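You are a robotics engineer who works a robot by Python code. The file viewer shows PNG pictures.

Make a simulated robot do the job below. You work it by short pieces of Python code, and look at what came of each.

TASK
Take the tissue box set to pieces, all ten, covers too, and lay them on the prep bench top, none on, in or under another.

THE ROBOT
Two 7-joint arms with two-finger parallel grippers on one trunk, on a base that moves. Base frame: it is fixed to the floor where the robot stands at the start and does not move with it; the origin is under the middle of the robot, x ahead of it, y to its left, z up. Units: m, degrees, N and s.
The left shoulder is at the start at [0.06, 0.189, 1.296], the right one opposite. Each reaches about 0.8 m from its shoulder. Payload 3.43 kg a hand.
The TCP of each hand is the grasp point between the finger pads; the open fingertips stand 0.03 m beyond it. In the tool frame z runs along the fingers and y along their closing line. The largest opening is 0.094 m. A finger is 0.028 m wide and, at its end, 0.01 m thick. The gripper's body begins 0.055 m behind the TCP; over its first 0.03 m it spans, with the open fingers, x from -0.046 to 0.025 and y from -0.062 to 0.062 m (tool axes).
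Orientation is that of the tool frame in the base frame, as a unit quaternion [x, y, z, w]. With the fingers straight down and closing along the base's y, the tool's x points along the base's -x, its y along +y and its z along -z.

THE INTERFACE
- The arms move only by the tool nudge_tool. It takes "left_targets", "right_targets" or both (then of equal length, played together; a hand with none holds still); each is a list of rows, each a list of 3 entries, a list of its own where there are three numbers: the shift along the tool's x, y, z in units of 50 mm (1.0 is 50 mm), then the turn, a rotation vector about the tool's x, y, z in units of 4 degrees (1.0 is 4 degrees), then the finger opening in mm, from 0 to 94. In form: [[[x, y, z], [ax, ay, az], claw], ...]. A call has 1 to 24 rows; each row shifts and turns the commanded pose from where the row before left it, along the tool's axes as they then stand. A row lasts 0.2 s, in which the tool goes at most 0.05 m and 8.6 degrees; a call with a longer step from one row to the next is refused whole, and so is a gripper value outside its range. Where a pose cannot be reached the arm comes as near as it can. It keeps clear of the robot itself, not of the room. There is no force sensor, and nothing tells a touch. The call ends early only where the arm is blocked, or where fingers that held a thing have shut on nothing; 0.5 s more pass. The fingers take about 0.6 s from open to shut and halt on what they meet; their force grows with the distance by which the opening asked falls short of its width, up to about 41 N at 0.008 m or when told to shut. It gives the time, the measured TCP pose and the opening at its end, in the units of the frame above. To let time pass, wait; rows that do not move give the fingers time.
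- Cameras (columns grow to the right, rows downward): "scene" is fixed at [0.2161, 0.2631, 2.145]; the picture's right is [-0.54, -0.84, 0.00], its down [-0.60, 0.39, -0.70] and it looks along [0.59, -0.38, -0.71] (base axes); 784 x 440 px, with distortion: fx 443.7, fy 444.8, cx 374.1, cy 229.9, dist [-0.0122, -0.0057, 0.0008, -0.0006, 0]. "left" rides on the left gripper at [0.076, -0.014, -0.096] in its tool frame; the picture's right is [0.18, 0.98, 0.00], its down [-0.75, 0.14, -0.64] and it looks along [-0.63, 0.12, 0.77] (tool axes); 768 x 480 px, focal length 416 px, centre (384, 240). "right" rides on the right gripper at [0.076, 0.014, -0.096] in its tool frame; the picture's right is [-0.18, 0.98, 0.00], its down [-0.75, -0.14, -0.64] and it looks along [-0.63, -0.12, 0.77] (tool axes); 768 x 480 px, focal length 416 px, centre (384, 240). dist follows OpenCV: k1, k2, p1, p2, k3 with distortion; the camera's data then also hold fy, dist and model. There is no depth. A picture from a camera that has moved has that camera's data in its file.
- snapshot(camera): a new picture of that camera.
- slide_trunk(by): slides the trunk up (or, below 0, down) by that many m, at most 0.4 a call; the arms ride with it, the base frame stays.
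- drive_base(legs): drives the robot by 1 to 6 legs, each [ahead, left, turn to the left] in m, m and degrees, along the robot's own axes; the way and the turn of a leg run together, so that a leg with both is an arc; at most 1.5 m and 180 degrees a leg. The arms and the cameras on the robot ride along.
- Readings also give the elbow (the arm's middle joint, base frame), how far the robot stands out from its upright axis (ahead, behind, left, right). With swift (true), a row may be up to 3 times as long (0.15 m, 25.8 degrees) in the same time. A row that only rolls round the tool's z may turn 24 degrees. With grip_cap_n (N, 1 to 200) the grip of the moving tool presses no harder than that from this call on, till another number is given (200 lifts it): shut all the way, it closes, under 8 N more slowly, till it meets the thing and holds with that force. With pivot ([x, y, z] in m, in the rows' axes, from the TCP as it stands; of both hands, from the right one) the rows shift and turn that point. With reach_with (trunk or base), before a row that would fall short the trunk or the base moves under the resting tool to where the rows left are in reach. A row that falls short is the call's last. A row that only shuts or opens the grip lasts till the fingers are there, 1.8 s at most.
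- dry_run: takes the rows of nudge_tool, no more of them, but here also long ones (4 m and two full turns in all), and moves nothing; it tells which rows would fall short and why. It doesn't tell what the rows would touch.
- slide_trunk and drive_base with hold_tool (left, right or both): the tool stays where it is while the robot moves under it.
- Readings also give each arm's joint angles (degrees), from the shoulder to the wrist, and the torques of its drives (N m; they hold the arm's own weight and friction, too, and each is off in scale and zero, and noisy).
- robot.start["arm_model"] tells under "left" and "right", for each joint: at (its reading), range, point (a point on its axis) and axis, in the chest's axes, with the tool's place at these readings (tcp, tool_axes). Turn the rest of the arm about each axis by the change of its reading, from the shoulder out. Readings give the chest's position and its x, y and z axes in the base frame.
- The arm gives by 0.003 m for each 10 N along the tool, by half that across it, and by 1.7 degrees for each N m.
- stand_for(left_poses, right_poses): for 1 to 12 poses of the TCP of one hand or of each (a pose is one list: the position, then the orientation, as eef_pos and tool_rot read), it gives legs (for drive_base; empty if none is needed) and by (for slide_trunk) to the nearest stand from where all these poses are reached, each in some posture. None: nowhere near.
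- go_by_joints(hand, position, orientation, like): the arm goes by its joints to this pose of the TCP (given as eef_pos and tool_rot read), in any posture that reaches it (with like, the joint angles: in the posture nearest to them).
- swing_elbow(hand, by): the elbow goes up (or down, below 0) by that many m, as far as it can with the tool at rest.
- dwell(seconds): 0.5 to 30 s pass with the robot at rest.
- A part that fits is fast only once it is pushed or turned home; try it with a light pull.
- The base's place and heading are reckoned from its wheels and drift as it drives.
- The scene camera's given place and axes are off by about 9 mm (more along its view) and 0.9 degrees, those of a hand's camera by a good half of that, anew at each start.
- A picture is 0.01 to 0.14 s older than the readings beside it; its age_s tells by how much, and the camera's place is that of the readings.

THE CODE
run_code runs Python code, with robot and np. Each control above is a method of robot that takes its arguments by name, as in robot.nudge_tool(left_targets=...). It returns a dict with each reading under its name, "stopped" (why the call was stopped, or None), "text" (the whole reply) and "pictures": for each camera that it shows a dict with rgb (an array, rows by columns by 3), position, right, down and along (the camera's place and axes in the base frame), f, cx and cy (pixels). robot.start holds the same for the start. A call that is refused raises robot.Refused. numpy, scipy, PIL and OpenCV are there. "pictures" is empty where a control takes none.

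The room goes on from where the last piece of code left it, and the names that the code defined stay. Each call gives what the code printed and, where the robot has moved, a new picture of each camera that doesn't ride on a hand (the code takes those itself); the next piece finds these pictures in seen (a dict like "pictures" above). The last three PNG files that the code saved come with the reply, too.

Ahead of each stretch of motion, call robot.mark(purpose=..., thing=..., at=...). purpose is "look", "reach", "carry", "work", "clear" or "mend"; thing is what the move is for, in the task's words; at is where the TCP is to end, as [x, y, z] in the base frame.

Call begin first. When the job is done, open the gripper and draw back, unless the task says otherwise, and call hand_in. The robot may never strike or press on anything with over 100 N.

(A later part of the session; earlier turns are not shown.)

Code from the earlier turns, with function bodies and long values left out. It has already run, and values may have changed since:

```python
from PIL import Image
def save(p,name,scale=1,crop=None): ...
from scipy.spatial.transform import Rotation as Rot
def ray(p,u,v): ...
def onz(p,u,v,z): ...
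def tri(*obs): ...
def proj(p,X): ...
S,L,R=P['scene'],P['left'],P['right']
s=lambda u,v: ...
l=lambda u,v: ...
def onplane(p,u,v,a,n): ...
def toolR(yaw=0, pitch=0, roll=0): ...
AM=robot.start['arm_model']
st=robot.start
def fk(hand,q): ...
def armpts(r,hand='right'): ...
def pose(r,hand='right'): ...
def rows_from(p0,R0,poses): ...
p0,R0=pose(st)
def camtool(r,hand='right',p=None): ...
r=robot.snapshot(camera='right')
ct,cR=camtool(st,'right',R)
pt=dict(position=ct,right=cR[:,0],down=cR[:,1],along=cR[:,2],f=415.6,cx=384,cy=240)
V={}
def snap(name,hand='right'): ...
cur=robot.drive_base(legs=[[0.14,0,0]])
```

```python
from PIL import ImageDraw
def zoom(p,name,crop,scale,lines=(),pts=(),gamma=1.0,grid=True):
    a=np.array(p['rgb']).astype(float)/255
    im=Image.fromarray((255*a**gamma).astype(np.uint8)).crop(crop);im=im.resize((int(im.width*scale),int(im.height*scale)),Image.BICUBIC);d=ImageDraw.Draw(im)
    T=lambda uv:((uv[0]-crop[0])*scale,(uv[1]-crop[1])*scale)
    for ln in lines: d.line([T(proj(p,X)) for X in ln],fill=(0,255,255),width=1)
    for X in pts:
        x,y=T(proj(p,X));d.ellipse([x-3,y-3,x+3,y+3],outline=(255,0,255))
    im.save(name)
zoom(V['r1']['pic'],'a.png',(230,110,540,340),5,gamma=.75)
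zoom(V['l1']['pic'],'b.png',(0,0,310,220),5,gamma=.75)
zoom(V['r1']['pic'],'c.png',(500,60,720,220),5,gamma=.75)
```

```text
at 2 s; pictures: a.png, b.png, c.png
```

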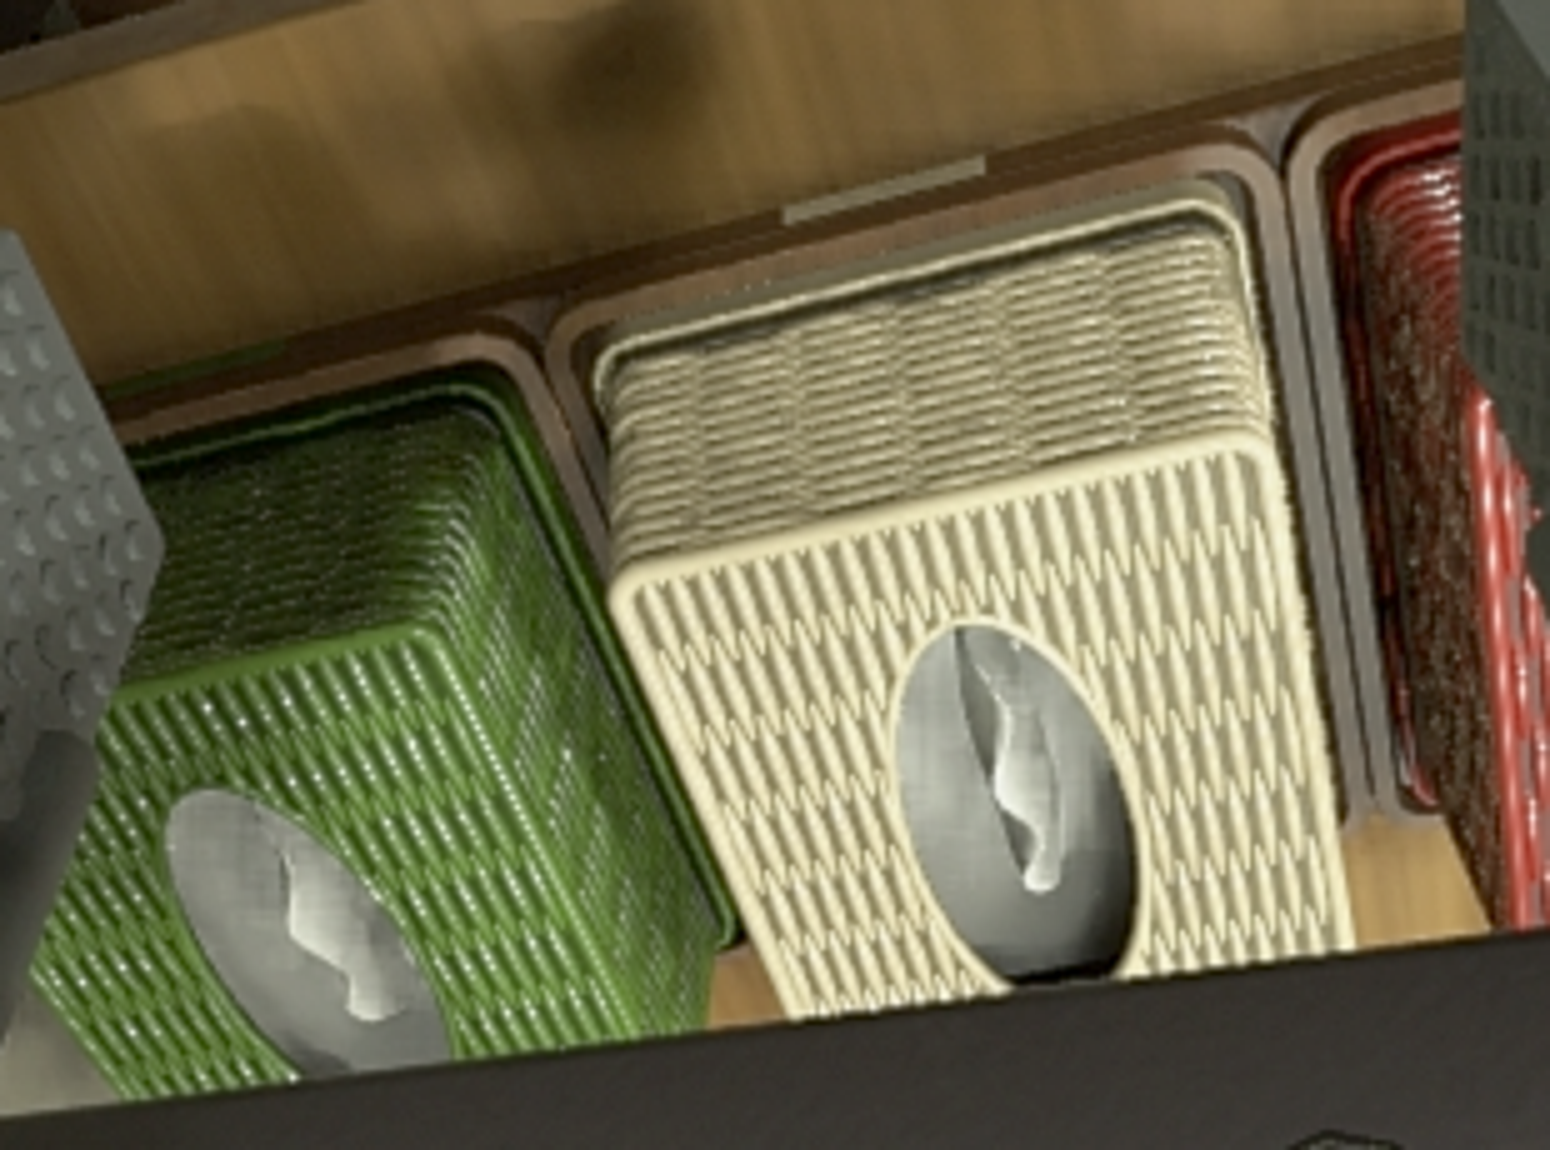

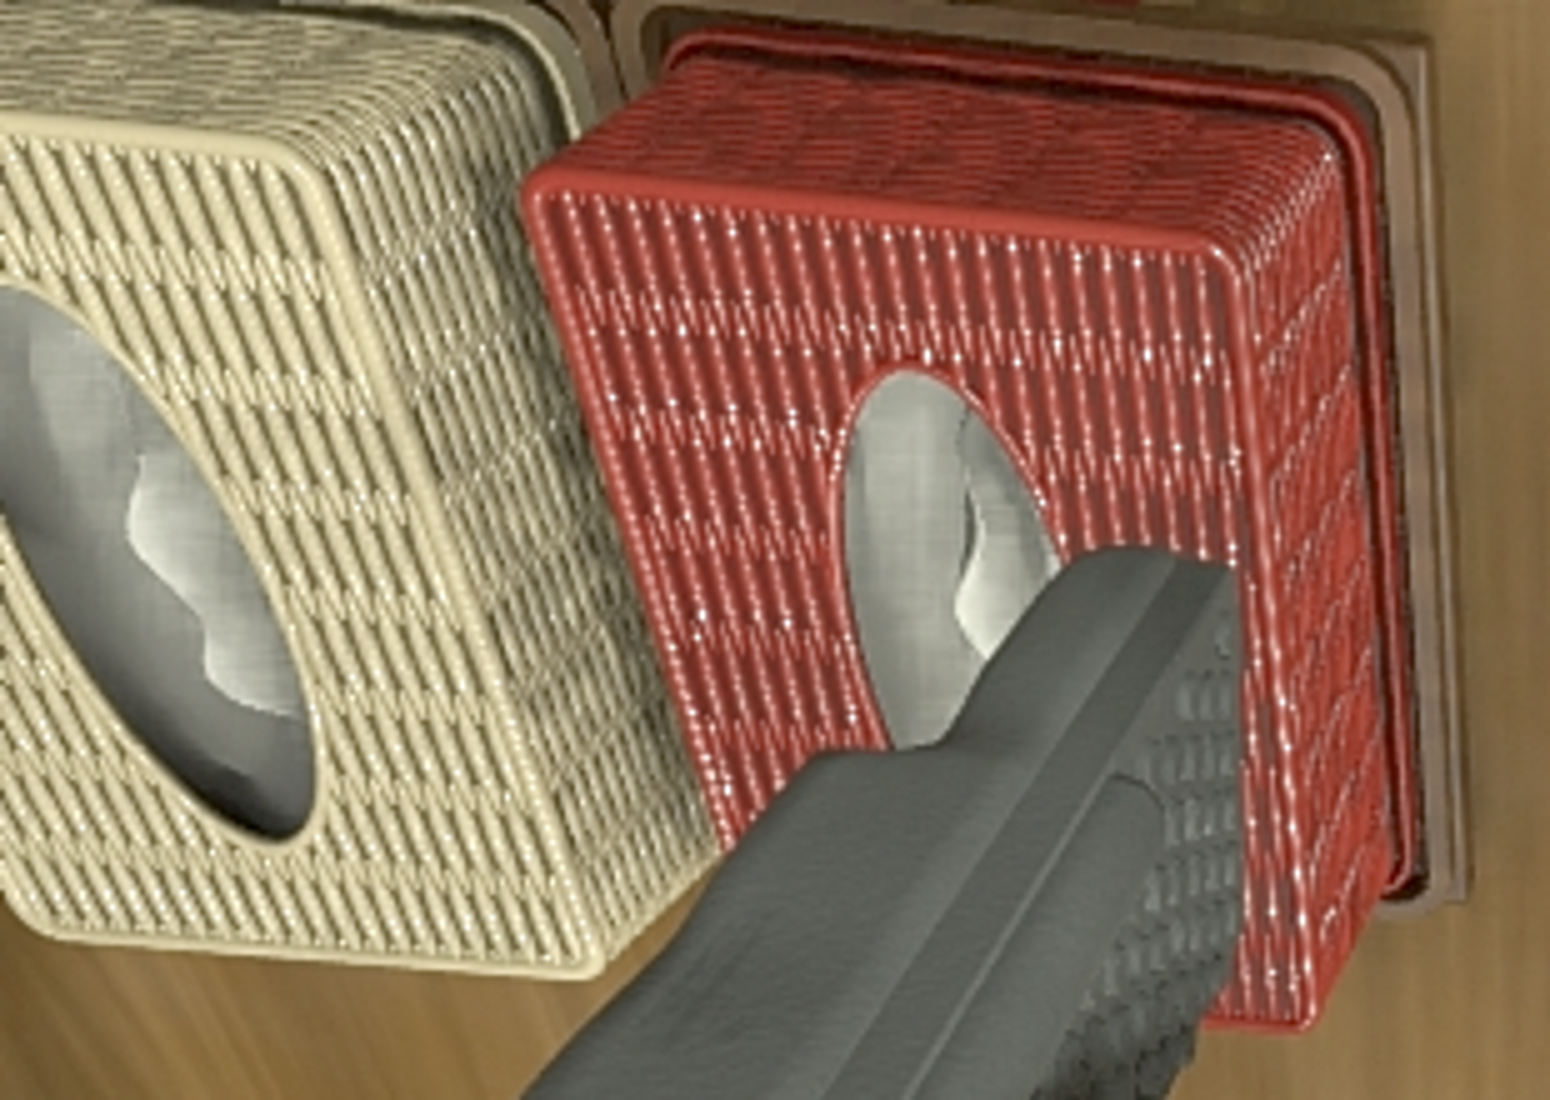

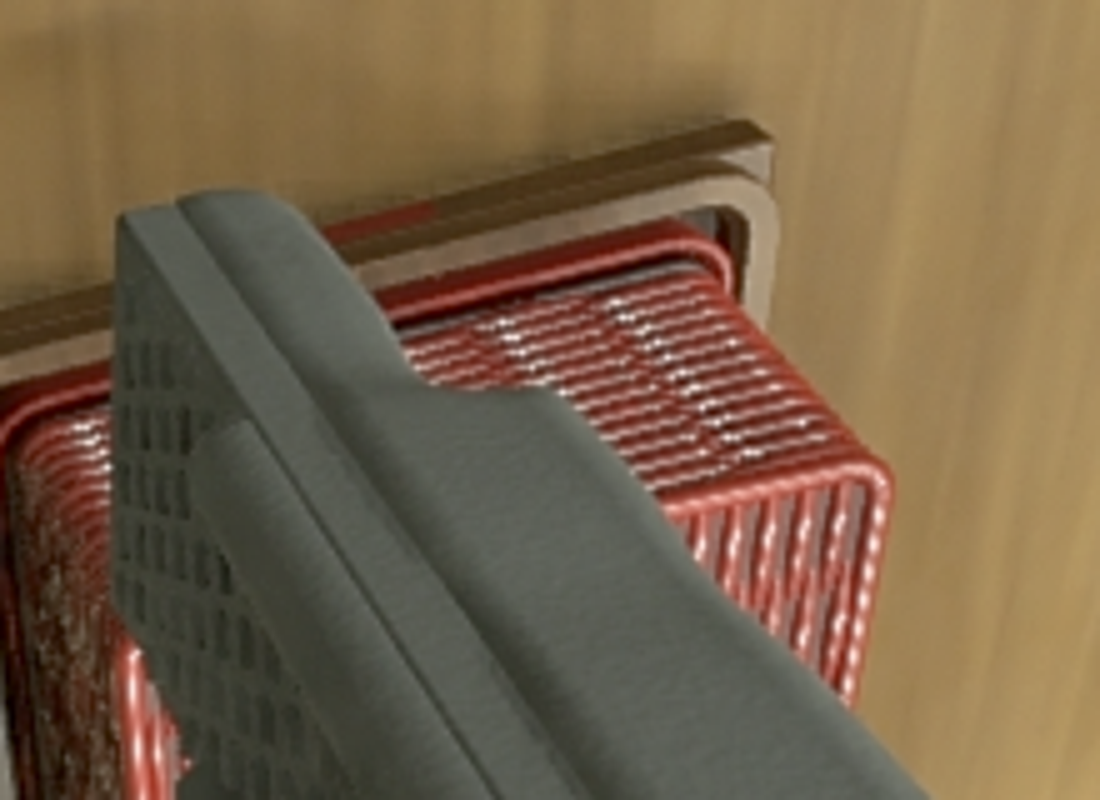

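```python
from scipy.optimize import least_squares
V['S']=dict(pic=S,hand='scene')
def Z(view,x0,y0,sc): return lambda u,v:(view,x0+u/sc,y0+v/sc)
a=Z('r1',230,110,5);b=Z('l1',0,0,5);c=Z('r1',500,60,5);s=Z('S',360,280,5);l=Z('l0',0,60,3);r0=Z('r0',230,200,3)
OBS={'cNL':[a(1255,445),b(300,170),l(315,352),s(515,562)],'cNR':[a(622,585),s(657,450)],'cFL':[b(590,970),s(338,358)],'cFR':[b(35,925),s(472,263)],
'rNL':[c(878,470),b(1222,252),s(318,718)],'rNR':[b(538,185),s(474,598)],'rFL':[b(1305,1020),l(790,690),s(145,497)],'gNL':[a(432,630),s(693,425)],
'gFL':[s(511,232)],'gFR':[s(636,143)],'gNR':[s(825,318)],'rFR':[s(292,393)],
'tNL':[c(775,140),b(1425,48),l(849,243)],'tNLb':[c(750,119),b(1434,34),l(851,229)],'tFL':[b(1462,905),l(866,603),s(97,560)],
'tag1':[a(985,157),r0(639,141),l(314,184)],'tag2':[a(985,175),r0(639,153),l(308,193)],'tag3':[a(783,208),r0(537,162),l(203,175)],'tag4':[a(785,227),r0(539,174),l(196,184)],
'tuft1':[a(1040,885),b(212,680)],'tuft2':[a(997,790),b(130,535)],
'bNR':[('r1',152,152),s(932,442)],'bNL':[('l0',434,98)],'bFL':[('S',209,239)],'bFR':[('S',342.5,179.5)],
'leg1':[('l0',427,258),('l1',433.5,234),('S',219.5,394.5)],'leg2':[('l0',730,282),('l1',750.5,260.5)]}
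GROUPS={'top':['cNL','cNR','cFL','cFR','rNL','rNR','rFL','gNL','gFL','gFR','gNR','rFR'],'bench':['bNR','bNL','bFL','bFR','tNLb'],'tr':['tNL','tFL'],'floor':['leg1','leg2']}
Z0={'top':.955,'bench':.86,'tr':.87,'floor':0}
PERP=[('bNL','bNR','bFR'),('bNR','bFR','bFL'),('bFR','bFL','bNL'),('cNL','cFL','cFR'),('cFL','cNL','cNR'),('rFL','rNL','rNR')]
FING={'right':[((1,-.047),(232.2,156.0)),((-1,-.047),(263.6,220.4)),((1,.047),(523.6,102.4)),((-1,.047),(522.3,181.5))],
      'left':[((1,-.047),(247,113)),((1,.047),(530.5,163.5)),((-1,.047),(502,225))]}
def nomcam(h):
    sg=1 if h=='right' else -1
    al=np.array([-.63,-.118*sg,.768]);al/=np.linalg.norm(al);ri=np.array([-.184*sg,.983,0]);ri-=al*(ri@al);ri/=np.linalg.norm(ri)
    return np.array([.0765,.0138*sg,-.0957]),Rot.from_matrix(np.array([ri,np.cross(al,ri),al]).T)
HE={h:np.zeros(6) for h in ('left','right','scene')};DV={};PT={}
def mkpic(base,t,Rc):
    M=Rc.as_matrix();d=dict(base);d.update(position=t,right=M[:,0],down=M[:,1],along=M[:,2]);return d
def camT(h,he):
    t,Rc=nomcam(h);return t+he[:3],Rc*Rot.from_rotvec(he[3:])
def cam(name,he=None,dv=None):
    v=V[name];h=v['hand'];he=HE[h] if he is None else he;dv=DV.get(name,np.zeros(6)) if dv is None else dv
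    if h=='scene':
        return mkpic(v['pic'],S['position']+he[:3],Rot.from_matrix(np.array([S['right'],S['down'],S['along']]).T)*Rot.from_rotvec(he[3:]))
    p,Rt=v['pose'] if 'pose' in v else pose(v['rd'],h);p=p+dv[:3];Rt=Rot.from_rotvec(dv[3:])*Rt;t,Rc=camT(h,he)
    return mkpic(v['pic'],p+Rt.apply(t),Rt*Rc)
def BA(verbose=True):
    views=sorted({o[0] for os in OBS.values() for o in os if V[o[0]]['hand']!='scene'});allv={o[0] for os in OBS.values() for o in os};names=list(OBS);gs=list(GROUPS)
    x0=[HE[h] for h in HE]+[DV.get(v,np.zeros(6)) for v in views]
    for n in names:
        g=[k for k in gs if n in GROUPS[k]];o=OBS[n]
        x0.append(onz(cam(o[0][0]),*o[0][1:],Z0[g[0]]) if g else tri(*[(cam(q[0]),q[1],q[2]) for q in o])[0])
    x0.append([Z0[g] for g in gs]);x0.append([0.014,0.03]);x0=np.concatenate(x0)
    def un(x):
        he={h:x[6*i:6*i+6] for i,h in enumerate(HE)};k=18;dv={v:x[k+6*i:k+6*i+6] for i,v in enumerate(views)};k+=6*len(views)
        pt={n:x[k+3*i:k+3*i+3] for i,n in enumerate(names)};k+=3*len(names)
        return he,dv,pt,dict(zip(gs,x[k:k+len(gs)])),x[-2:]
    def res(x,show=False):
        he,dv,pt,zz,fg=un(x);o=[]
        C={v:cam(v,he[V[v]['hand']],dv.get(v)) for v in allv}
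        for n in names:
            for v,u,w in OBS[n]:
                e=(proj(C[v],pt[n])-(u,w));o+=list(e/0.7)
                if show and np.abs(e).max()>1.3: print('res',n,v,e)
        for g in gs: o+=[(pt[n][2]-zz[g])/0.0005 for n in GROUPS[g]]
        o.append(zz['floor']/0.003)
        for A,B,D in PERP:
            e1=pt[A]-pt[B];e2=pt[D]-pt[B];o.append(e1@e2/np.linalg.norm(e1)/np.linalg.norm(e2)/0.003)
        for h in he:
            sg=(0.009,0.012) if h=='scene' else (0.004,0.007)
            o+=list(he[h][:3]/sg[0])+list(he[h][3:]/sg[1])
        for v in views:
            sg=V[v].get('sg',(0.001,0.003));o+=list(dv[v][:3]/sg[0])+list(dv[v][3:]/sg[1])
        for h in FING:
            pc=mkpic(dict(f=415.6,cx=384,cy=240),*camT(h,he[h]))
            for (sx,y),uv in FING[h]:
                e=proj(pc,(sx*fg[0],y,fg[1]))-uv;o+=list(e/1.0)
                if show and np.abs(e).max()>1.3: print('fing',h,e)
        o+=[(fg[0]-.014)/.001,(fg[1]-.03)/.0005]
        return np.array(o)
    r=least_squares(res,x0,loss='soft_l1',f_scale=2,x_scale=0.005);res(r.x,True)
    he,dv,pt,zz,fg=un(r.x);HE.update(he);DV.update(dv);PT.update(pt);Z0.update(zz)
    print('cost',r.cost,'fg',fg,{k:round(float(v),4) for k,v in zz.items()});print(HE)
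    if verbose:
        for k in dv: print(k,dv[k])
        for n in names: print(n,pt[n])
V['r0']['sg']=V['l0']['sg']=(np.array([.003,.003,.001]),np.array([.003,.003,.006]))
BA()
```

```text
res tFL S [-0.1233 -1.5669]
cost 20.43099885004795 fg [0.0138 0.0299] {'top': 0.9472, 'bench': 0.8599, 'tr': 0.8693, 'floor': -0.0003}
{'left': array([-0.0026, -0.0014,  0.0011, -0.0039,  0.002 ,  0.0006]), 'right': array([-0.007 ,  0.0016,  0.0027, -0.0001, -0.0077,  0.0013]), 'scene': array([ 0.0069, -0.0058, -0.0037,  0.0012, -0.0082, -0.0243])}
l0 [ 0.002   0.0011  0.0007 -0.0007 -0.0012  0.0033]
l1 [-0.0003  0.0002 -0.0006  0.0018  0.0009 -0.0012]
r0 [ 0.0002 -0.0001 -0.     -0.      0.      0.0002]
r1 [ 0.     -0.0002  0.0001 -0.0007  0.0002 -0.0009]
cNL [ 0.5494 -0.251   0.947 ]
cNR [ 0.5584 -0.3596  0.9473]
cFL [ 0.7028 -0.2382  0.9472]
cFR [ 0.7119 -0.3468  0.9472]
rNL [ 0.535  -0.1062  0.9472]
rNR [ 0.5447 -0.2142  0.9472]
rFL [ 0.688  -0.0925  0.9472]
gNL [ 0.562  -0.3944  0.9472]
gFL [ 0.7164 -0.3826  0.9472]
gFR [ 0.7262 -0.4944  0.9472]
gNR [ 0.5703 -0.5078  0.9472]
rFR [ 0.6978 -0.2018  0.9472]
tNL [ 0.5163 -0.0879  0.8692]
tNLb [ 0.5157 -0.0881  0.8599]
tFL [ 0.7047 -0.0722  0.8694]
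tag1 [ 0.5325 -0.2871  0.8638]
tag2 [ 0.5342 -0.2876  0.8683]
tag3 [ 0.5365 -0.3274  0.8632]
tag4 [ 0.5376 -0.3271  0.8689]
tuft1 [ 0.6495 -0.2965  0.9436]
tuft2 [ 0.6219 -0.3017  0.9438]
bNR [ 0.4961 -0.5559  0.8599]
bNL [0.4391 0.0724 0.8599]
bFL [1.5799 0.1745 0.8599]
bFR [ 1.636  -0.454   0.8599]
leg1 [ 1.4239  0.3903 -0.0003]
leg2 [ 1.3138  1.7708 -0.0003]
at 2 s; pictures: none, as the robot has not moved
```

```python
YAW=5.1;Rb=Rot.from_euler('z',YAW,degrees=True);O=np.array([*PT['bNL'][:2],0])
toB=lambda X:Rb.inv().apply(np.array(X)-O)      # bench frame: u along, w (=-v) to the left
frB=lambda X:Rb.apply(np.array(X,float))+O
def oz(o,z): return toB(onz(cam(o[0]),o[1],o[2],z))
for n in PT: print(n,toB(PT[n]))
print('cream slot r1',[oz(a(*q),.947) for q in [(965,622),(895,770),(915,860),(1115,760),(1140,880)]])
print('cream slot l1',[oz(b(*q),.947) for q in [(285,842),(10,288),(228,495),(75,632)]])
print('cream edges',[oz(a(*q),.946) for q in [(1315,700),(700,830)]])
print('green slot',[oz(a(*q),.947) for q in [(205,788),(368,893),(410,960),(235,1010),(290,1075)]],'edge',[oz(a(*q),.946) for q in [(525,800),(620,1000),(70,1020)]])
Sc=cam('S')
w=onz(cam('r0'),298,0,0);print('wall',toB(w),toB(onz(cam('r0'),316,52,0)),toB(onz(Sc,275,205,0)))
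nw=Rb.apply([0,1,0])
for off in (-0.635,-0.65,-0.67):
    q=onplane(Sc,580.5,246,frB([0,off,0]),nw);print(off,'low',toB(q),toB(onz(Sc,521,285,q[2])),toB(onz(Sc,297,101,q[2])))
    q=onplane(Sc,638.5,132,frB([0,off,0]),nw);print(off,'hi',toB(q),toB(onz(Sc,566,173,q[2])),toB(onz(Sc,285,4,q[2])))
print('rail end',toB(tri((Sc,564,351),(cam('r1'),53,275))[0]),tri((Sc,564,351),(cam('r1'),53,275))[1])
print('plate rim',toB(tri((cam('r1'),*c(715,255)[1:]),(cam('l1'),*b(1345,118)[1:]))[0]),'wood rim',toB(tri((cam('r1'),*c(750,197)[1:]),(cam('l1'),*b(1383,80)[1:]))[0]))
zoom(Sc,'a.png',(470,100,660,310),5)
```

```text
cNL [ 0.0811 -0.3319  0.947 ]
cNR [ 0.0805 -0.4409  0.9473]
cFL [ 0.2351 -0.3328  0.9472]
cFR [ 0.2344 -0.4418  0.9472]
rNL [ 0.0796 -0.1864  0.9472]
rNR [ 0.0797 -0.2949  0.9472]
rFL [ 0.2332 -0.1864  0.9472]
gNL [ 0.0809 -0.4759  0.9472]
gFL [ 0.2357 -0.4778  0.9472]
gFR [ 0.2356 -0.5901  0.9472]
gNR [ 0.0791 -0.5896  0.9472]
rFR [ 0.2333 -0.2961  0.9472]
tNL [ 0.0627 -0.1665  0.8692]
tNLb [ 0.062  -0.1666  0.8599]
tFL [ 0.2517 -0.1677  0.8694]
tag1 [ 0.0611 -0.3664  0.8638]
tag2 [ 0.0627 -0.367   0.8683]
tag3 [ 0.0615 -0.4069  0.8632]
tag4 [ 0.0626 -0.4067  0.8689]
tuft1 [ 0.1768 -0.3862  0.9436]
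tuft2 [ 0.1488 -0.3889  0.9438]
bNR [ 0.0009 -0.6309  0.8599]
bNL [0.     0.     0.8599]
bFL [1.1453 0.0003 0.8599]
bFR [ 1.1454 -0.6307  0.8599]
leg1 [ 1.0092  0.2291 -0.0003]
leg2 [ 1.0222  1.614  -0.0003]
cream slot r1 [array([ 0.1047, -0.3856,  0.947 ]), array([ 0.1358, -0.4058,  0.947 ]), array([ 0.1599, -0.4077,  0.947 ]), array([ 0.1442, -0.366 ,  0.947 ]), array([ 0.177 , -0.3667,  0.947 ])]
cream slot l1 [array([ 0.2097, -0.3837,  0.947 ]), array([ 0.1049, -0.3869,  0.947 ]), array([ 0.1378, -0.3657,  0.947 ]), array([ 0.1674, -0.4044,  0.947 ])]
cream edges [array([ 0.1403, -0.3287,  0.946 ]), array([ 0.142 , -0.4456,  0.946 ])]
green slot [array([ 0.1056, -0.5317,  0.947 ]), array([ 0.1402, -0.5133,  0.947 ]), array([ 0.1606, -0.5128,  0.947 ]), array([ 0.1653, -0.5537,  0.947 ]), array([ 0.1878, -0.5514,  0.947 ])] edge [array([ 0.1255, -0.4752,  0.946 ]), array([ 0.1847, -0.4761,  0.946 ]), array([ 0.16  , -0.5891,  0.946 ])]
wall [-0.121  -0.6237  0.    ] [ 0.0115 -0.6269  0.    ] [ 2.0904 -0.6438  0.    ]
-0.635 low [ 0.0783 -0.635   1.3565] [ 0.0857 -0.4254  1.3565] [ 1.0726 -0.4183  1.3565]
-0.635 hi [ 0.0771 -0.635   1.6786] [ 0.0807 -0.4146  1.6786] [ 1.0585 -0.4111  1.6786]
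-0.65 low [ 0.0833 -0.65    1.3424] [ 0.0908 -0.4367  1.3424] [ 1.0954 -0.4294  1.3424]
-0.65 hi [ 0.082  -0.65    1.6704] [ 0.0857 -0.4257  1.6704] [ 1.081  -0.4221  1.6704]
-0.67 low [ 0.0899 -0.67    1.3237] [ 0.0975 -0.4517  1.3237] [ 1.1257 -0.4442  1.3237]
-0.67 hi [ 0.0886 -0.67    1.6593] [ 0.0924 -0.4404  1.6593] [ 1.111  -0.4368  1.6593]
rail end [-0.0249 -0.5706  1.073 ] [0.0037, 0.0037]
plate rim [ 0.074  -0.1801  0.881 ] wood rim [ 0.0675 -0.1734  0.8766]
at 2 s; pictures: a.png
```

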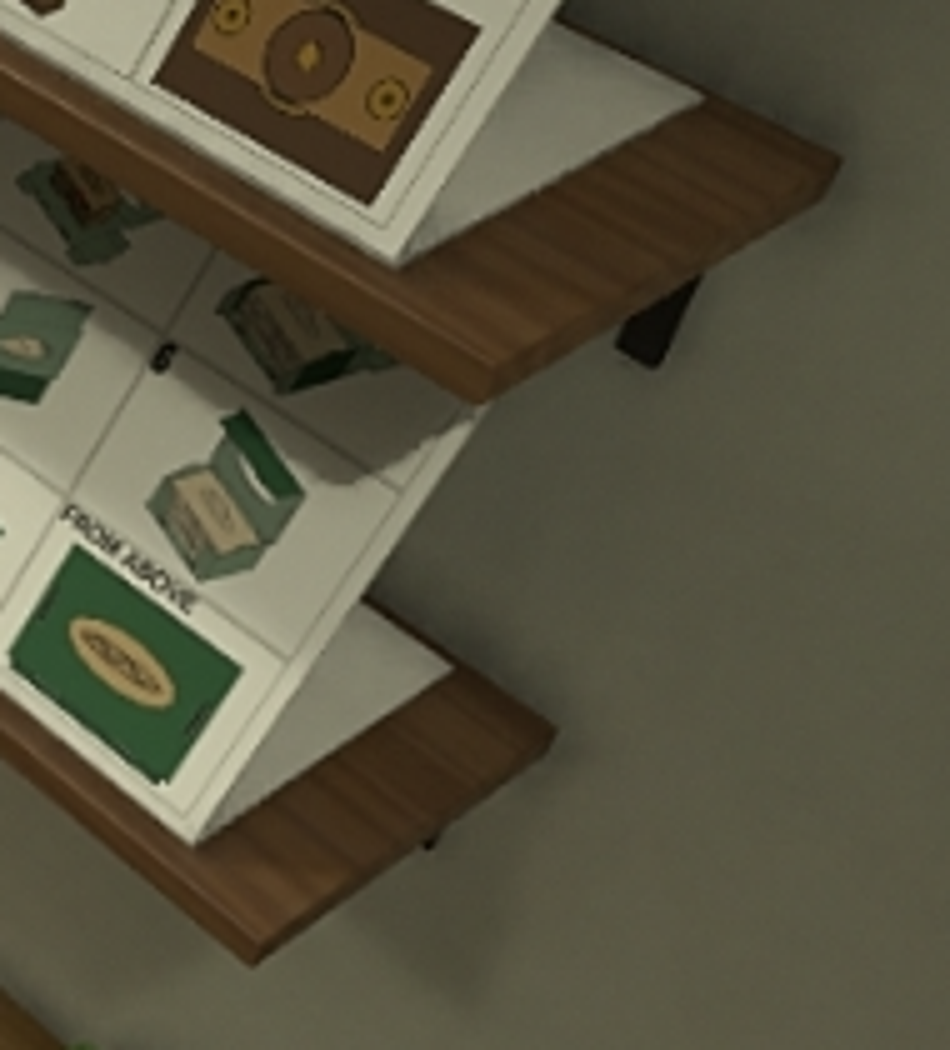

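```python
def planar(j2,j3,j4):
    p,_=fk('right',[0,j2,j3,j4,0,0,0]);return p
pp=planar(0,0,0);print(pp)
L1=np.linalg.norm(pp[2]-pp[1]);print(L1)
def plan2(j2,j3,j4):
    rot=lambda a,v:np.array([np.cos(a)*v[0]+np.sin(a)*v[2],-np.sin(a)*v[0]+np.cos(a)*v[2]])
    a2,a3,a4=np.radians([j2,j2+j3,j2+j3+j4])
    A=rot(a2,pp[2]-pp[1]);B=A+rot(a3,pp[3]-pp[2]);C=B+rot(a4,pp[4]-pp[3]);D=B+rot(a4,pp[5]-pp[3]);return np.array([[0,0],A,B,C,D])
def armchain(sh,p,Rt,j3):
    W=np.array(p)-Rt.apply([0,0,.205]);d=W-sh;r=np.hypot(*d[:2]);e=np.array([d[0]/r,d[1]/r,0])
    s_=least_squares(lambda q:plan2(q[0],j3,q[1])[-1]-[r,d[2]],[30,100],bounds=([-18,2],[155,147]))
    ch=plan2(s_.x[0],j3,s_.x[1]);return np.array([sh+e*q[0]+[0,0,q[1]] for q in ch]+[p]),s_.x,np.sqrt(2*s_.cost)
def shelfclear(ch):
    best=9
    for A,B in zip(ch[:-1],ch[1:]):
        for t in np.linspace(0,1,12):
            X=toB(A+(B-A)*t);best=min(best,np.linalg.norm([max(0,.078-X[0]),max(0,X[1]+.418),max(0,1.328-X[2])]))
    return best
def tip2tcp(tipB,Rt): return frB(tipB)-Rt.apply([0,0,.03])
sh=armpts(cur)[1];print(toB(sh))
for dz in (0,-.08,-.12,-.16):
  for pit in (20,25,30):
    Rt=toolR(YAW,pit);out=[]
    for tb in [(.157,-.494,1.026),(.157,-.42,1.03),(.22,-.35,1.03),(.3,-.3,1.03),(.36,-.35,1.03),(.36,-.533,.93)]:
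        o=[armchain(sh+[0,0,dz],tip2tcp(tb,Rt),Rt,j3) for j3 in (0,20,40)]
        out.append((round(min(shelfclear(q[0]) for q in o),3).item(),round(o[0][2],3).item()))
    print(dz,pit,out)
```

```text
[[ 0.059  -0.1878 -0.0994]
 [ 0.0589 -0.1878  0.0006]
 [ 0.0587 -0.1876  0.1594]
 [ 0.0932 -0.1875  0.3182]
 [ 0.0585 -0.1874  0.4048]
 [ 0.0583 -0.1873  0.5887]
 [ 0.0582 -0.1872  0.6587]
 [ 0.0581 -0.1871  0.7937]]
0.15877581679840286
[-0.2624 -0.2386  1.2957]
0 20 [(0.033, 0.0), (0.029, 0.0), (0.078, 0.0), (0.125, 0.0), (0.087, 0.0), (0.084, 0.041)]
0 25 [(0.049, 0.0), (0.044, 0.0), (0.077, 0.0), (0.125, 0.0), (0.087, 0.0), (0.091, 0.027)]
0 30 [(0.064, 0.0), (0.058, 0.0), (0.077, 0.0), (0.125, 0.0), (0.086, 0.0), (0.1, 0.014)]
-0.08 20 [(0.045, 0.0), (0.043, 0.0), (0.082, 0.0), (0.128, 0.0), (0.092, 0.0), (0.116, 0.028)]
-0.08 25 [(0.061, 0.0), (0.058, 0.0), (0.083, 0.0), (0.128, 0.0), (0.092, 0.0), (0.122, 0.012)]
-0.08 30 [(0.077, 0.0), (0.073, 0.0), (0.085, 0.0), (0.128, 0.0), (0.091, 0.0), (0.129, 0.0)]
-0.12 20 [(0.051, 0.0), (0.05, 0.0), (0.085, 0.0), (0.13, 0.0), (0.096, 0.0), (0.131, 0.025)]
-0.12 25 [(0.067, 0.0), (0.066, 0.0), (0.086, 0.0), (0.13, 0.0), (0.095, 0.0), (0.137, 0.009)]
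-0.12 30 [(0.083, 0.0), (0.081, 0.0), (0.09, 0.0), (0.13, 0.0), (0.095, 0.0), (0.13, 0.0)]
-0.16 20 [(0.058, 0.0), (0.057, 0.0), (0.089, 0.0), (0.132, 0.0), (0.101, 0.0), (0.146, 0.025)]
-0.16 25 [(0.074, 0.0), (0.072, 0.0), (0.091, 0.0), (0.132, 0.0), (0.1, 0.0), (0.151, 0.008)]
-0.16 30 [(0.09, 0.0), (0.088, 0.0), (0.096, 0.0), (0.133, 0.0), (0.1, 0.0), (0.139, 0.0)]
at 2 s; pictures: none, as the robot has not moved
```

```python
from scipy.spatial.transform import Slerp
from scipy.ndimage import gaussian_filter1d
CMD={}
def sync(r):
    p,Rt=pose(r);CMD.update(p=p,R=Rt)
def plan(wps,vmax=0.04,wmax=7.5,blend=0.012,vend=0.006,vstart=0.012,acc=0.012):
    # wps: (tcp, Rot, opening); smooth polyline, eased at both ends
    ps=[CMD['p']]+[np.array(w[0],float) for w in wps];Rs=[CMD['R']]+[w[1] for w in wps];gs=[CMD['g']]+[w[2] for w in wps]
    rv=[(R_*Rs[0].inv()).as_rotvec() for R_ in Rs]
    d=[max(np.linalg.norm(ps[i+1]-ps[i]),np.degrees((Rs[i+1]*Rs[i].inv()).magnitude())*vmax/wmax,1e-4) for i in range(len(wps))]
    sK=np.r_[0,np.cumsum(d)];T=sK[-1];n=max(int(T/0.0005),4);ss=np.linspace(0,T,n+1)
    Y=np.c_[np.array(ps),np.array(rv),gs];Y=np.array([np.interp(ss,sK,Y[:,k]) for k in range(7)]).T
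    if len(wps)>1 and blend>0:
        Yp=np.r_[2*Y[0]-Y[:0:-1],Y,2*Y[-1]-Y[-2::-1]];Y=gaussian_filter1d(Yp,blend/(T/n),axis=0,mode='nearest',truncate=3)[n:2*n+1]
    N=1
    while True:
        k=np.arange(N);v=np.minimum(vmax,np.minimum(vstart+acc*k,vend+acc*0.8*(N-1-k)))
        if v.sum()>=T: break
        N+=1
    sv=np.cumsum(v)*T/v.sum();Q=np.array([np.interp(sv,ss,Y[:,k]) for k in range(7)]).T
    out=[(q[:3],Rot.from_rotvec(q[3:6])*Rs[0],float(np.clip(round(q[6],1),0,94))) for q in Q];out[-1]=(ps[-1],Rs[-1],gs[-1]);return out
def tipB(r=None):
    p,Rt=(CMD['p'],CMD['R']) if r is None else pose(r);return toB(p+Rt.apply([0,0,.03]))
def status(r):
    p,Rt=pose(r);print('stopped',r['stopped'],'| tipB',tipB(r),'err mm',((p-CMD['p'])*1000).round(1),'deg',np.degrees((Rt*CMD['R'].inv()).as_rotvec()).round(2),'gap',r['right_finger_gap'],'\n  q',r['right_joint angles'],'tau',r['right_joint torques'],'shelf',round(shelfclear(armpts(r)),3),'chest z',r['chest position'][2])
def go(wps,dry=False,cap=None,**kw):
    global cur
    ps=plan(wps,**kw);rows=rows_from(CMD['p'],CMD['R'],ps)
    assert len(rows)<=24,len(rows)
    t=robot.dry_run(right_targets=rows)['text']
    if dry or 'every row is in reach' not in t: print(len(rows),'rows; dry:',t);return False
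    cur=robot.nudge_tool(right_targets=rows,**({'grip_cap_n':cap} if cap else {}))
    CMD.update(p=ps[-1][0],R=ps[-1][1],g=ps[-1][2]);status(cur)
    if cur['stopped']: print(cur['text']);raise RuntimeError('stopped')
    return True
def grip(g,cap=None):
    global cur
    cur=robot.nudge_tool(right_targets=[[[0,0,0],[0,0,0],g]],**({'grip_cap_n':cap} if cap else {}));CMD['g']=g;status(cur)
def W(u,w,z,g,yaw=0,pitch=0,roll=0):
    Rt=toolR(YAW+yaw,pitch,roll);return (tip2tcp((u,w,z),Rt),Rt,g)
def mark(purpose,thing,wp): robot.mark(purpose=purpose,thing=thing,at=[round(float(x),4) for x in wp[0]])
mark('reach','green cover',W(.157,-.494,.938,45,0,28))
cur=robot.slide_trunk(by=-0.15);sync(cur);CMD['g']=94;status(cur)
go([W(.135,-.4935,.98,45,0,28)])
save(snap('r2'),'r.png',2)
```

```text
stopped None | tipB [-0.058  -0.3761  0.957 ] err mm [0. 0. 0.] deg [0. 0. 0.] gap 0.0941 
  q [29.0, 3.9, 22.4, 131.6, 0.0, 22.1, -29.1] tau [-0.22, -6.81, -5.48, -2.96, -0.06, 0.0, 0.09] shelf 0.183 chest z 1.1464
stopped None | tipB [ 0.1345 -0.4927  0.9814] err mm [-0.6  0.7  1.4] deg [ 0.03 -0.04 -0.01] gap 0.0459 
  q [36.6, 17.4, 29.5, 94.8, 49.3, 24.3, -84.7] tau [-0.37, -11.68, -8.51, -4.26, 0.09, 0.02, 0.09] shelf 0.118 chest z 1.1464
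at 7 s; pictures: scene, r.png
```

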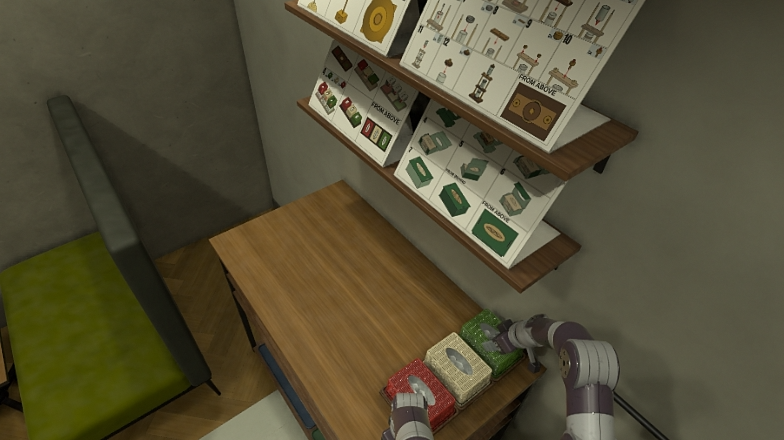

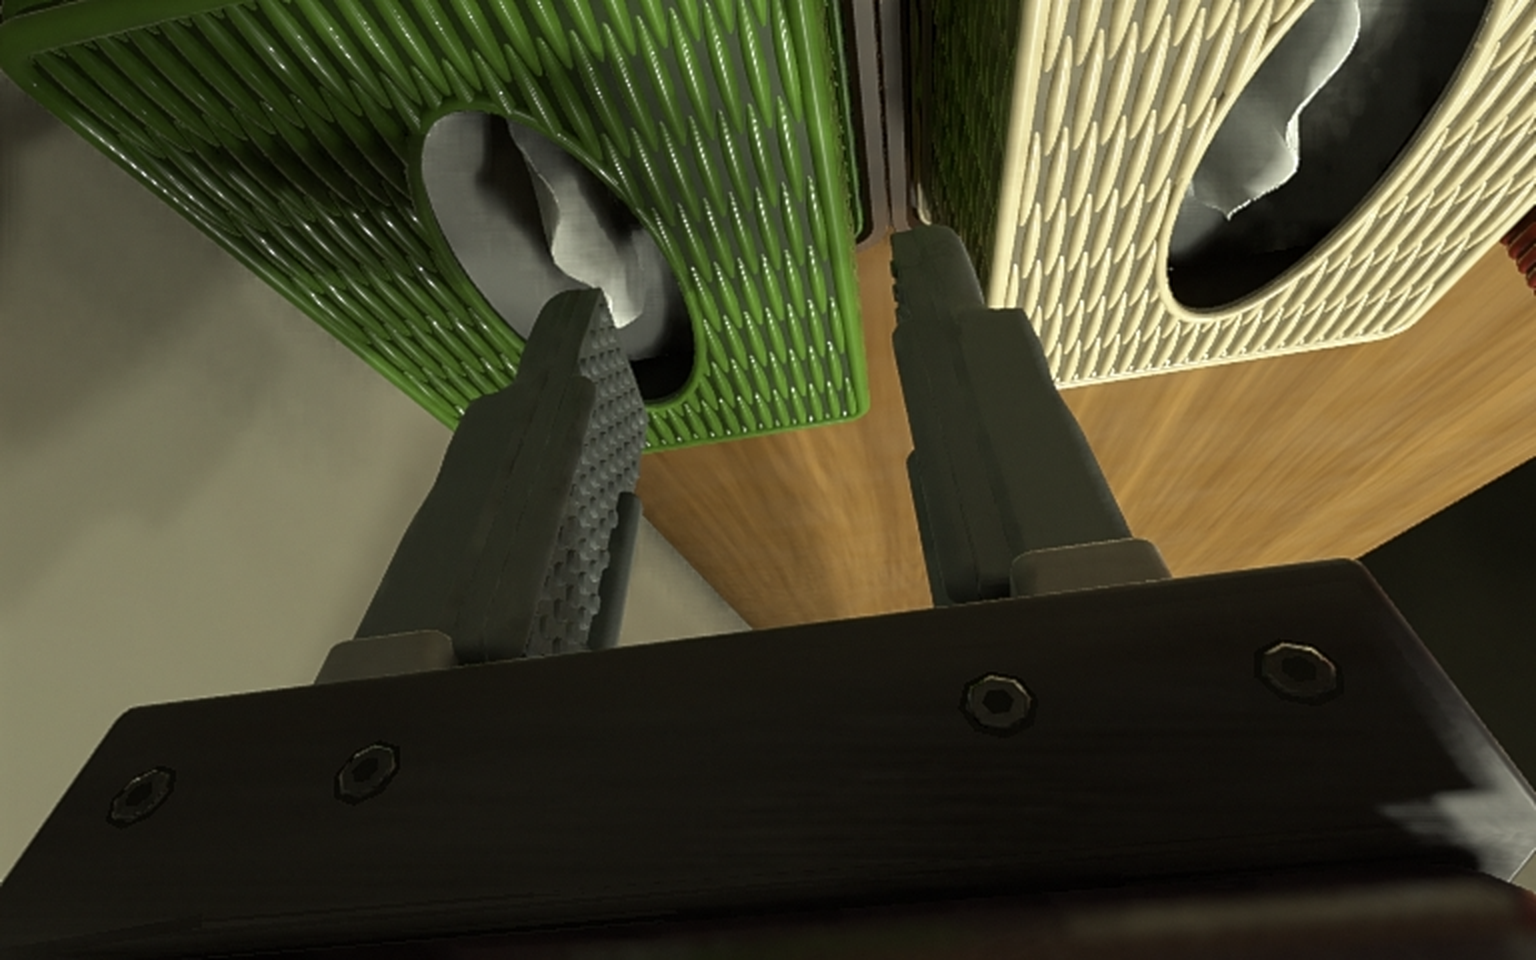

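```python
V['r2']['pose']=((CMD['p']+pose(cur)[0])/2,CMD['R'])
q2=Z('r2',0,0,2)
OBS['gFL'].append(q2(858,414));OBS['gNR'].append(q2(18,57));OBS['cFL'].append(q2(1398,332))
OBS['gt2']=[q2(555,250),a(291,925)]
FING['right']+=[((1,-.02295),(300.5,144)),((1,.02295),(445.5,117.5)),((-1,-.02295),(323.5,212.5))]
BA(False)
for n in ['gFL','gNL','gNR','gFR','cFL','gt2','bNL']: print(n,toB(PT[n]))
zt=Z0['top']
print('slot',[oz(q2(*q),zt) for q in [(470,112),(615,190),(660,250),(685,305),(665,400),(440,228),(490,295)]])
print('edge',[oz(q2(*q),zt-.001) for q in [(836,70),(850,210),(860,320)]],'cream edge',oz(q2(998,200),zt-.001))
for z in (.91,.915,.92,.925,.93): print(z,oz(q2(665,357),z),oz(a(1060,972),z),oz(b(240,805),z))
def ell(uc,wc,z,a_=.0525,b_=.0208): return [frB([uc+a_*np.cos(t),wc+b_*np.sin(t),z]) for t in np.linspace(0,2*np.pi,60)]
def rect(uc,wc,z,a_,b_): return [frB([uc+i*a_,wc+j*b_,z]) for i,j in [(1,1),(1,-1),(-1,-1),(-1,1),(1,1)]]
zoom(cam('r2'),'a.png',(150,0,550,260),4,lines=[ell(.157,-.533,zt),rect(.157,-.533,zt,.080,.0585),rect(.157,-.4935-.028,zt,.016,.005),rect(.157,-.4935+.028,zt,.016,.005)],gamma=.7)
```

```text
res tFL S [-0.1632 -1.5647]
fing right [-1.4264  0.3601]
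fing right [ 1.8582 -0.9617]
cost 26.4939181771784 fg [0.0138 0.0299] {'top': 0.9471, 'bench': 0.8595, 'tr': 0.869, 'floor': -0.0002}
{'left': array([-0.0025, -0.0015,  0.0012, -0.0051,  0.0028, -0.0002]), 'right': array([-0.0069,  0.0018,  0.0032, -0.0022, -0.0079,  0.0008]), 'scene': array([ 0.0054, -0.0064, -0.0038,  0.0023, -0.0102, -0.0253])}
gFL [ 0.2369 -0.4797  0.947 ]
gNL [ 0.0822 -0.476   0.9472]
gNR [ 0.0831 -0.5881  0.9472]
gFR [ 0.2375 -0.59    0.9471]
cFL [ 0.2363 -0.3325  0.9473]
gt2 [ 0.1596 -0.5409  0.933 ]
bNL [0.0006 0.0001 0.8595]
slot [array([ 0.1075, -0.5328,  0.9471]), array([ 0.1301, -0.5166,  0.9471]), array([ 0.1487, -0.5137,  0.9471]), array([ 0.1687, -0.5139,  0.9471]), array([ 0.2102, -0.5307,  0.9471]), array([ 0.1312, -0.5515,  0.9471]), array([ 0.1531, -0.5526,  0.9471])]
edge [array([ 0.1147, -0.4744,  0.9461]), array([ 0.1484, -0.4749,  0.9461]), array([ 0.1882, -0.4756,  0.9461])] cream edge [ 0.1534 -0.4458  0.9461]
0.91 [ 0.2479 -0.5404  0.91  ] [ 0.2432 -0.391   0.91  ] [ 0.2272 -0.4202  0.91  ]
0.915 [ 0.2399 -0.5382  0.915 ] [ 0.2375 -0.3904  0.915 ] [ 0.224 -0.416  0.915]
0.92 [ 0.2319 -0.5361  0.92  ] [ 0.2317 -0.3898  0.92  ] [ 0.2207 -0.4118  0.92  ]
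0.925 [ 0.224  -0.5339  0.925 ] [ 0.226  -0.3893  0.925 ] [ 0.2175 -0.4076  0.925 ]
0.93 [ 0.216  -0.5318  0.93  ] [ 0.2202 -0.3887  0.93  ] [ 0.2143 -0.4034  0.93  ]
at 7 s; pictures: a.png
```

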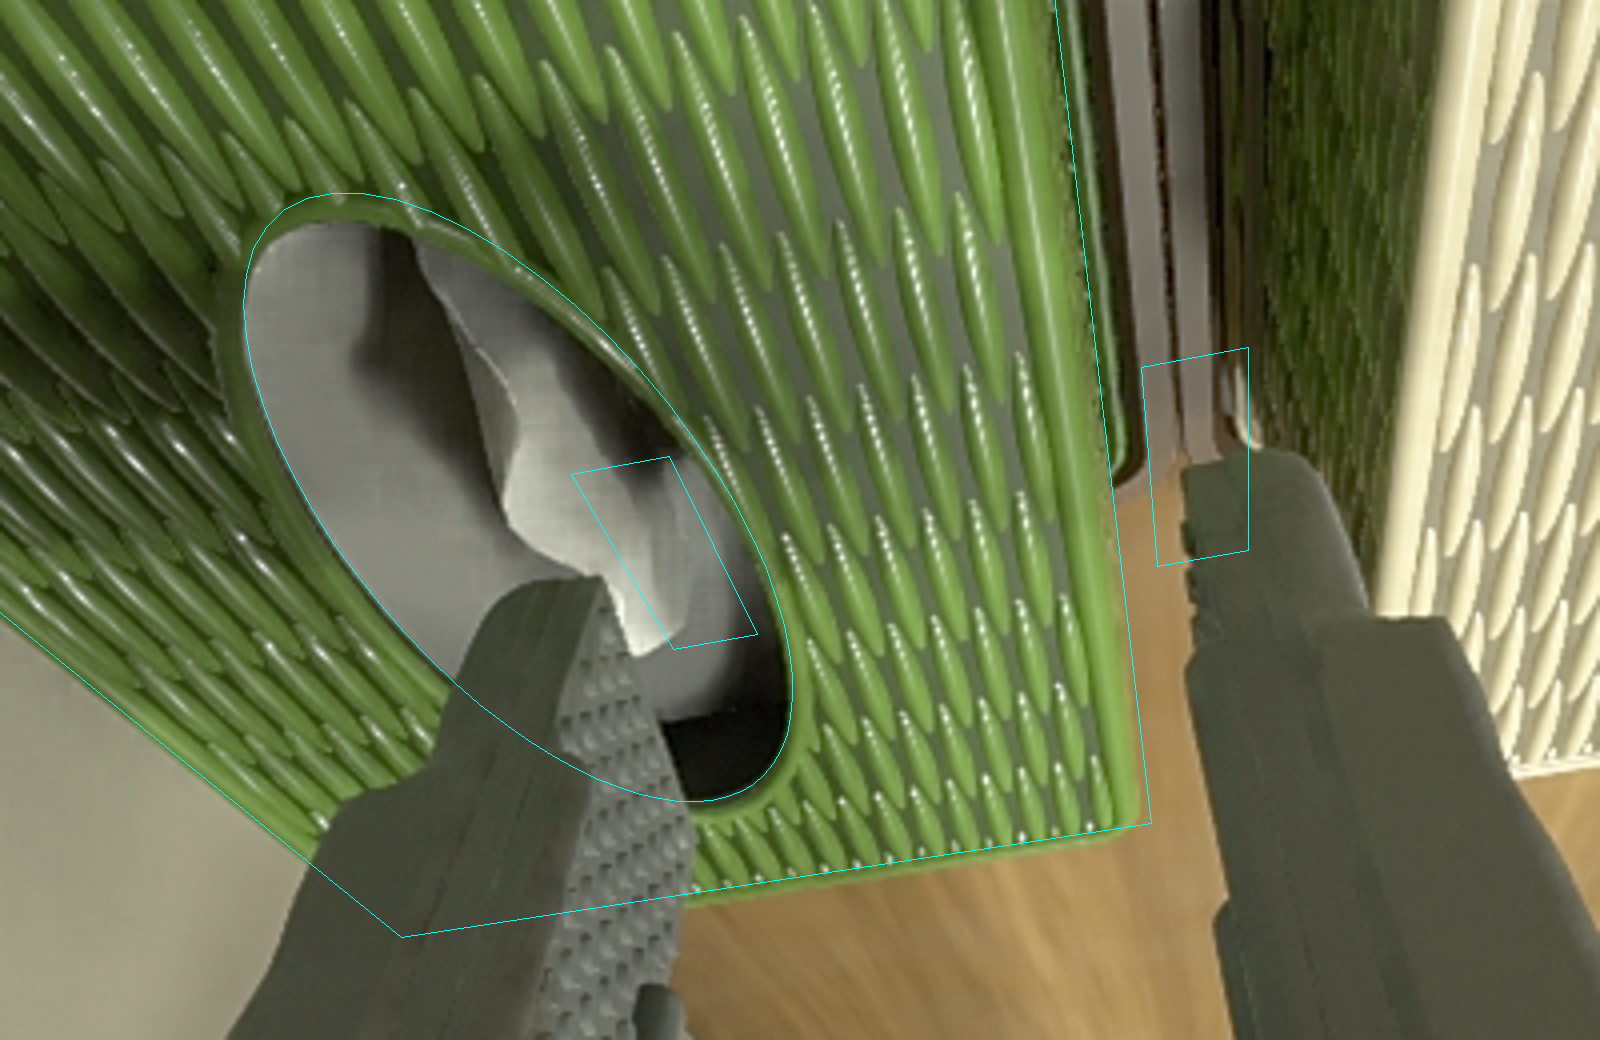

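```python
go([W(.164,-.4942,.9375,45,0,28)])
save(snap('r3'),'a.png',1.5)
grip(0,25)
save(snap('r4'),'r.png',1.5)
```

```text
stopped None | tipB [ 0.1627 -0.4906  0.9391] err mm [-1.7  3.3  1.6] deg [ 0.12 -0.04  0.13] gap 0.0459 
  q [33.9, 25.0, 32.3, 87.1, 53.9, 21.4, -87.4] tau [-0.04, -14.06, -8.51, -4.68, 0.24, -0.04, 0.02] shelf 0.111 chest z 1.1464
stopped None | tipB [ 0.1628 -0.4926  0.9379] err mm [-1.3  1.3  0.4] deg [0.22 0.1  0.15] gap 0.0373 
  q [34.0, 25.0, 32.1, 87.2, 53.6, 21.6, -87.2] tau [0.62, -13.27, -7.76, -3.63, 0.17, 0.16, -0.02] shelf 0.111 chest z 1.1453
at 9 s; pictures: scene, a.png, r.png
```

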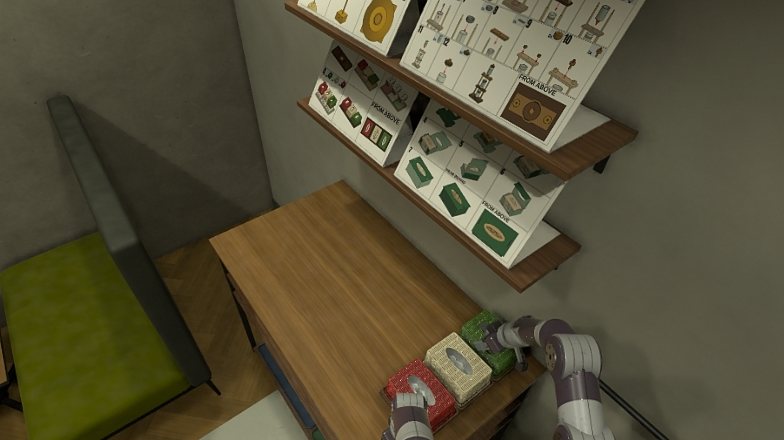

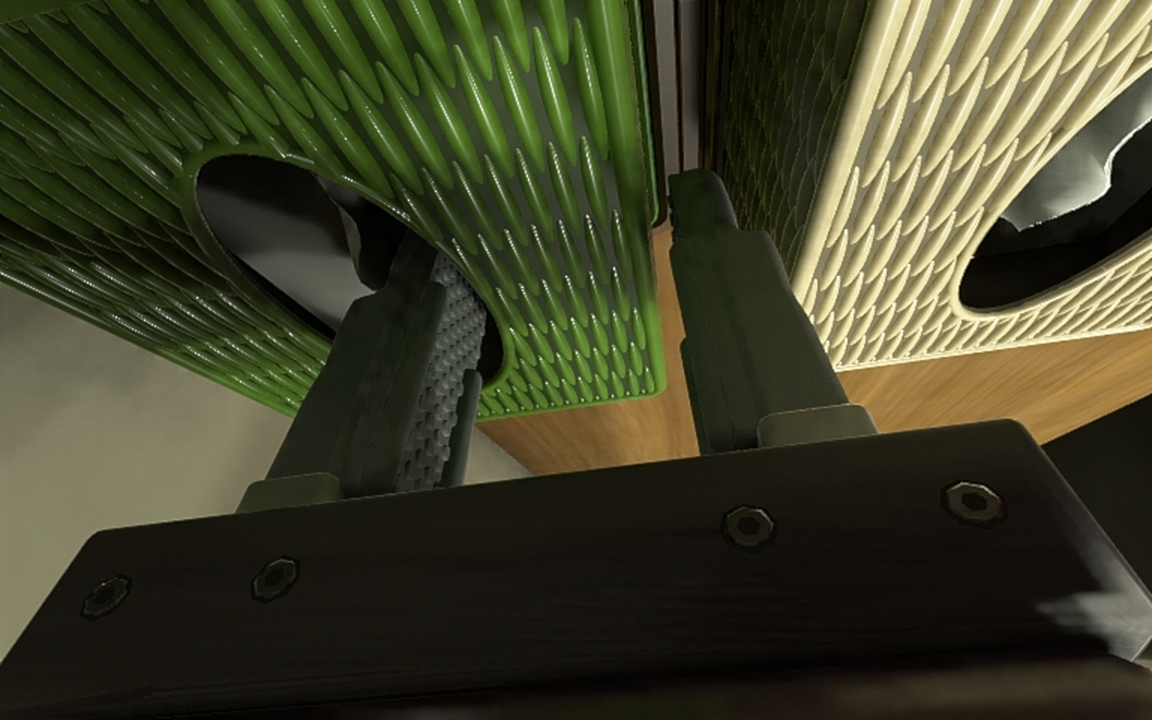

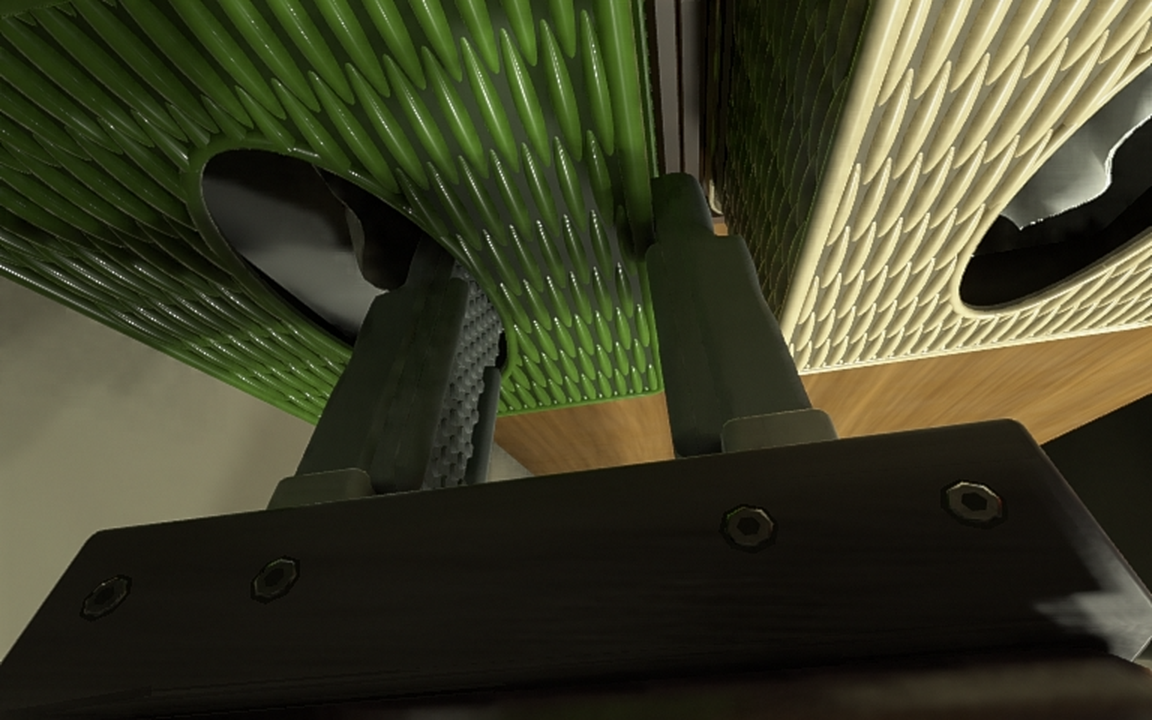

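```python
mark('carry','green cover',W(.365,-.20,.926,0,0,28))
go([W(.164,-.4942,1.005,0,0,28)],vstart=.005,acc=.008)
save(snap('r5'),'r.png',1.5);save(snap('l5','left'),'l.png',1.5)
def scene(name='s.png',crop=(360,220,660,440),sc=4,**k):
    p=robot.snapshot(camera='scene')['pictures']['scene'];V['Sn']=dict(pic=p,hand='scene');zoom(cam('Sn'),name,crop,sc,gamma=.75,**k);return cam('Sn')
_=scene()
```

```text
stopped None | tipB [ 0.1632 -0.4937  1.0067] err mm [-0.8  0.2  1.7] deg [0.36 0.08 0.07] gap 0.0373 
  q [34.1, 21.0, 23.0, 91.7, 39.7, 27.8, -71.9] tau [-0.27, -13.53, -9.48, -5.52, 0.34, -0.24, -0.02] shelf 0.089 chest z 1.1453
at 11 s; pictures: scene, r.png, l.png, s.png
```

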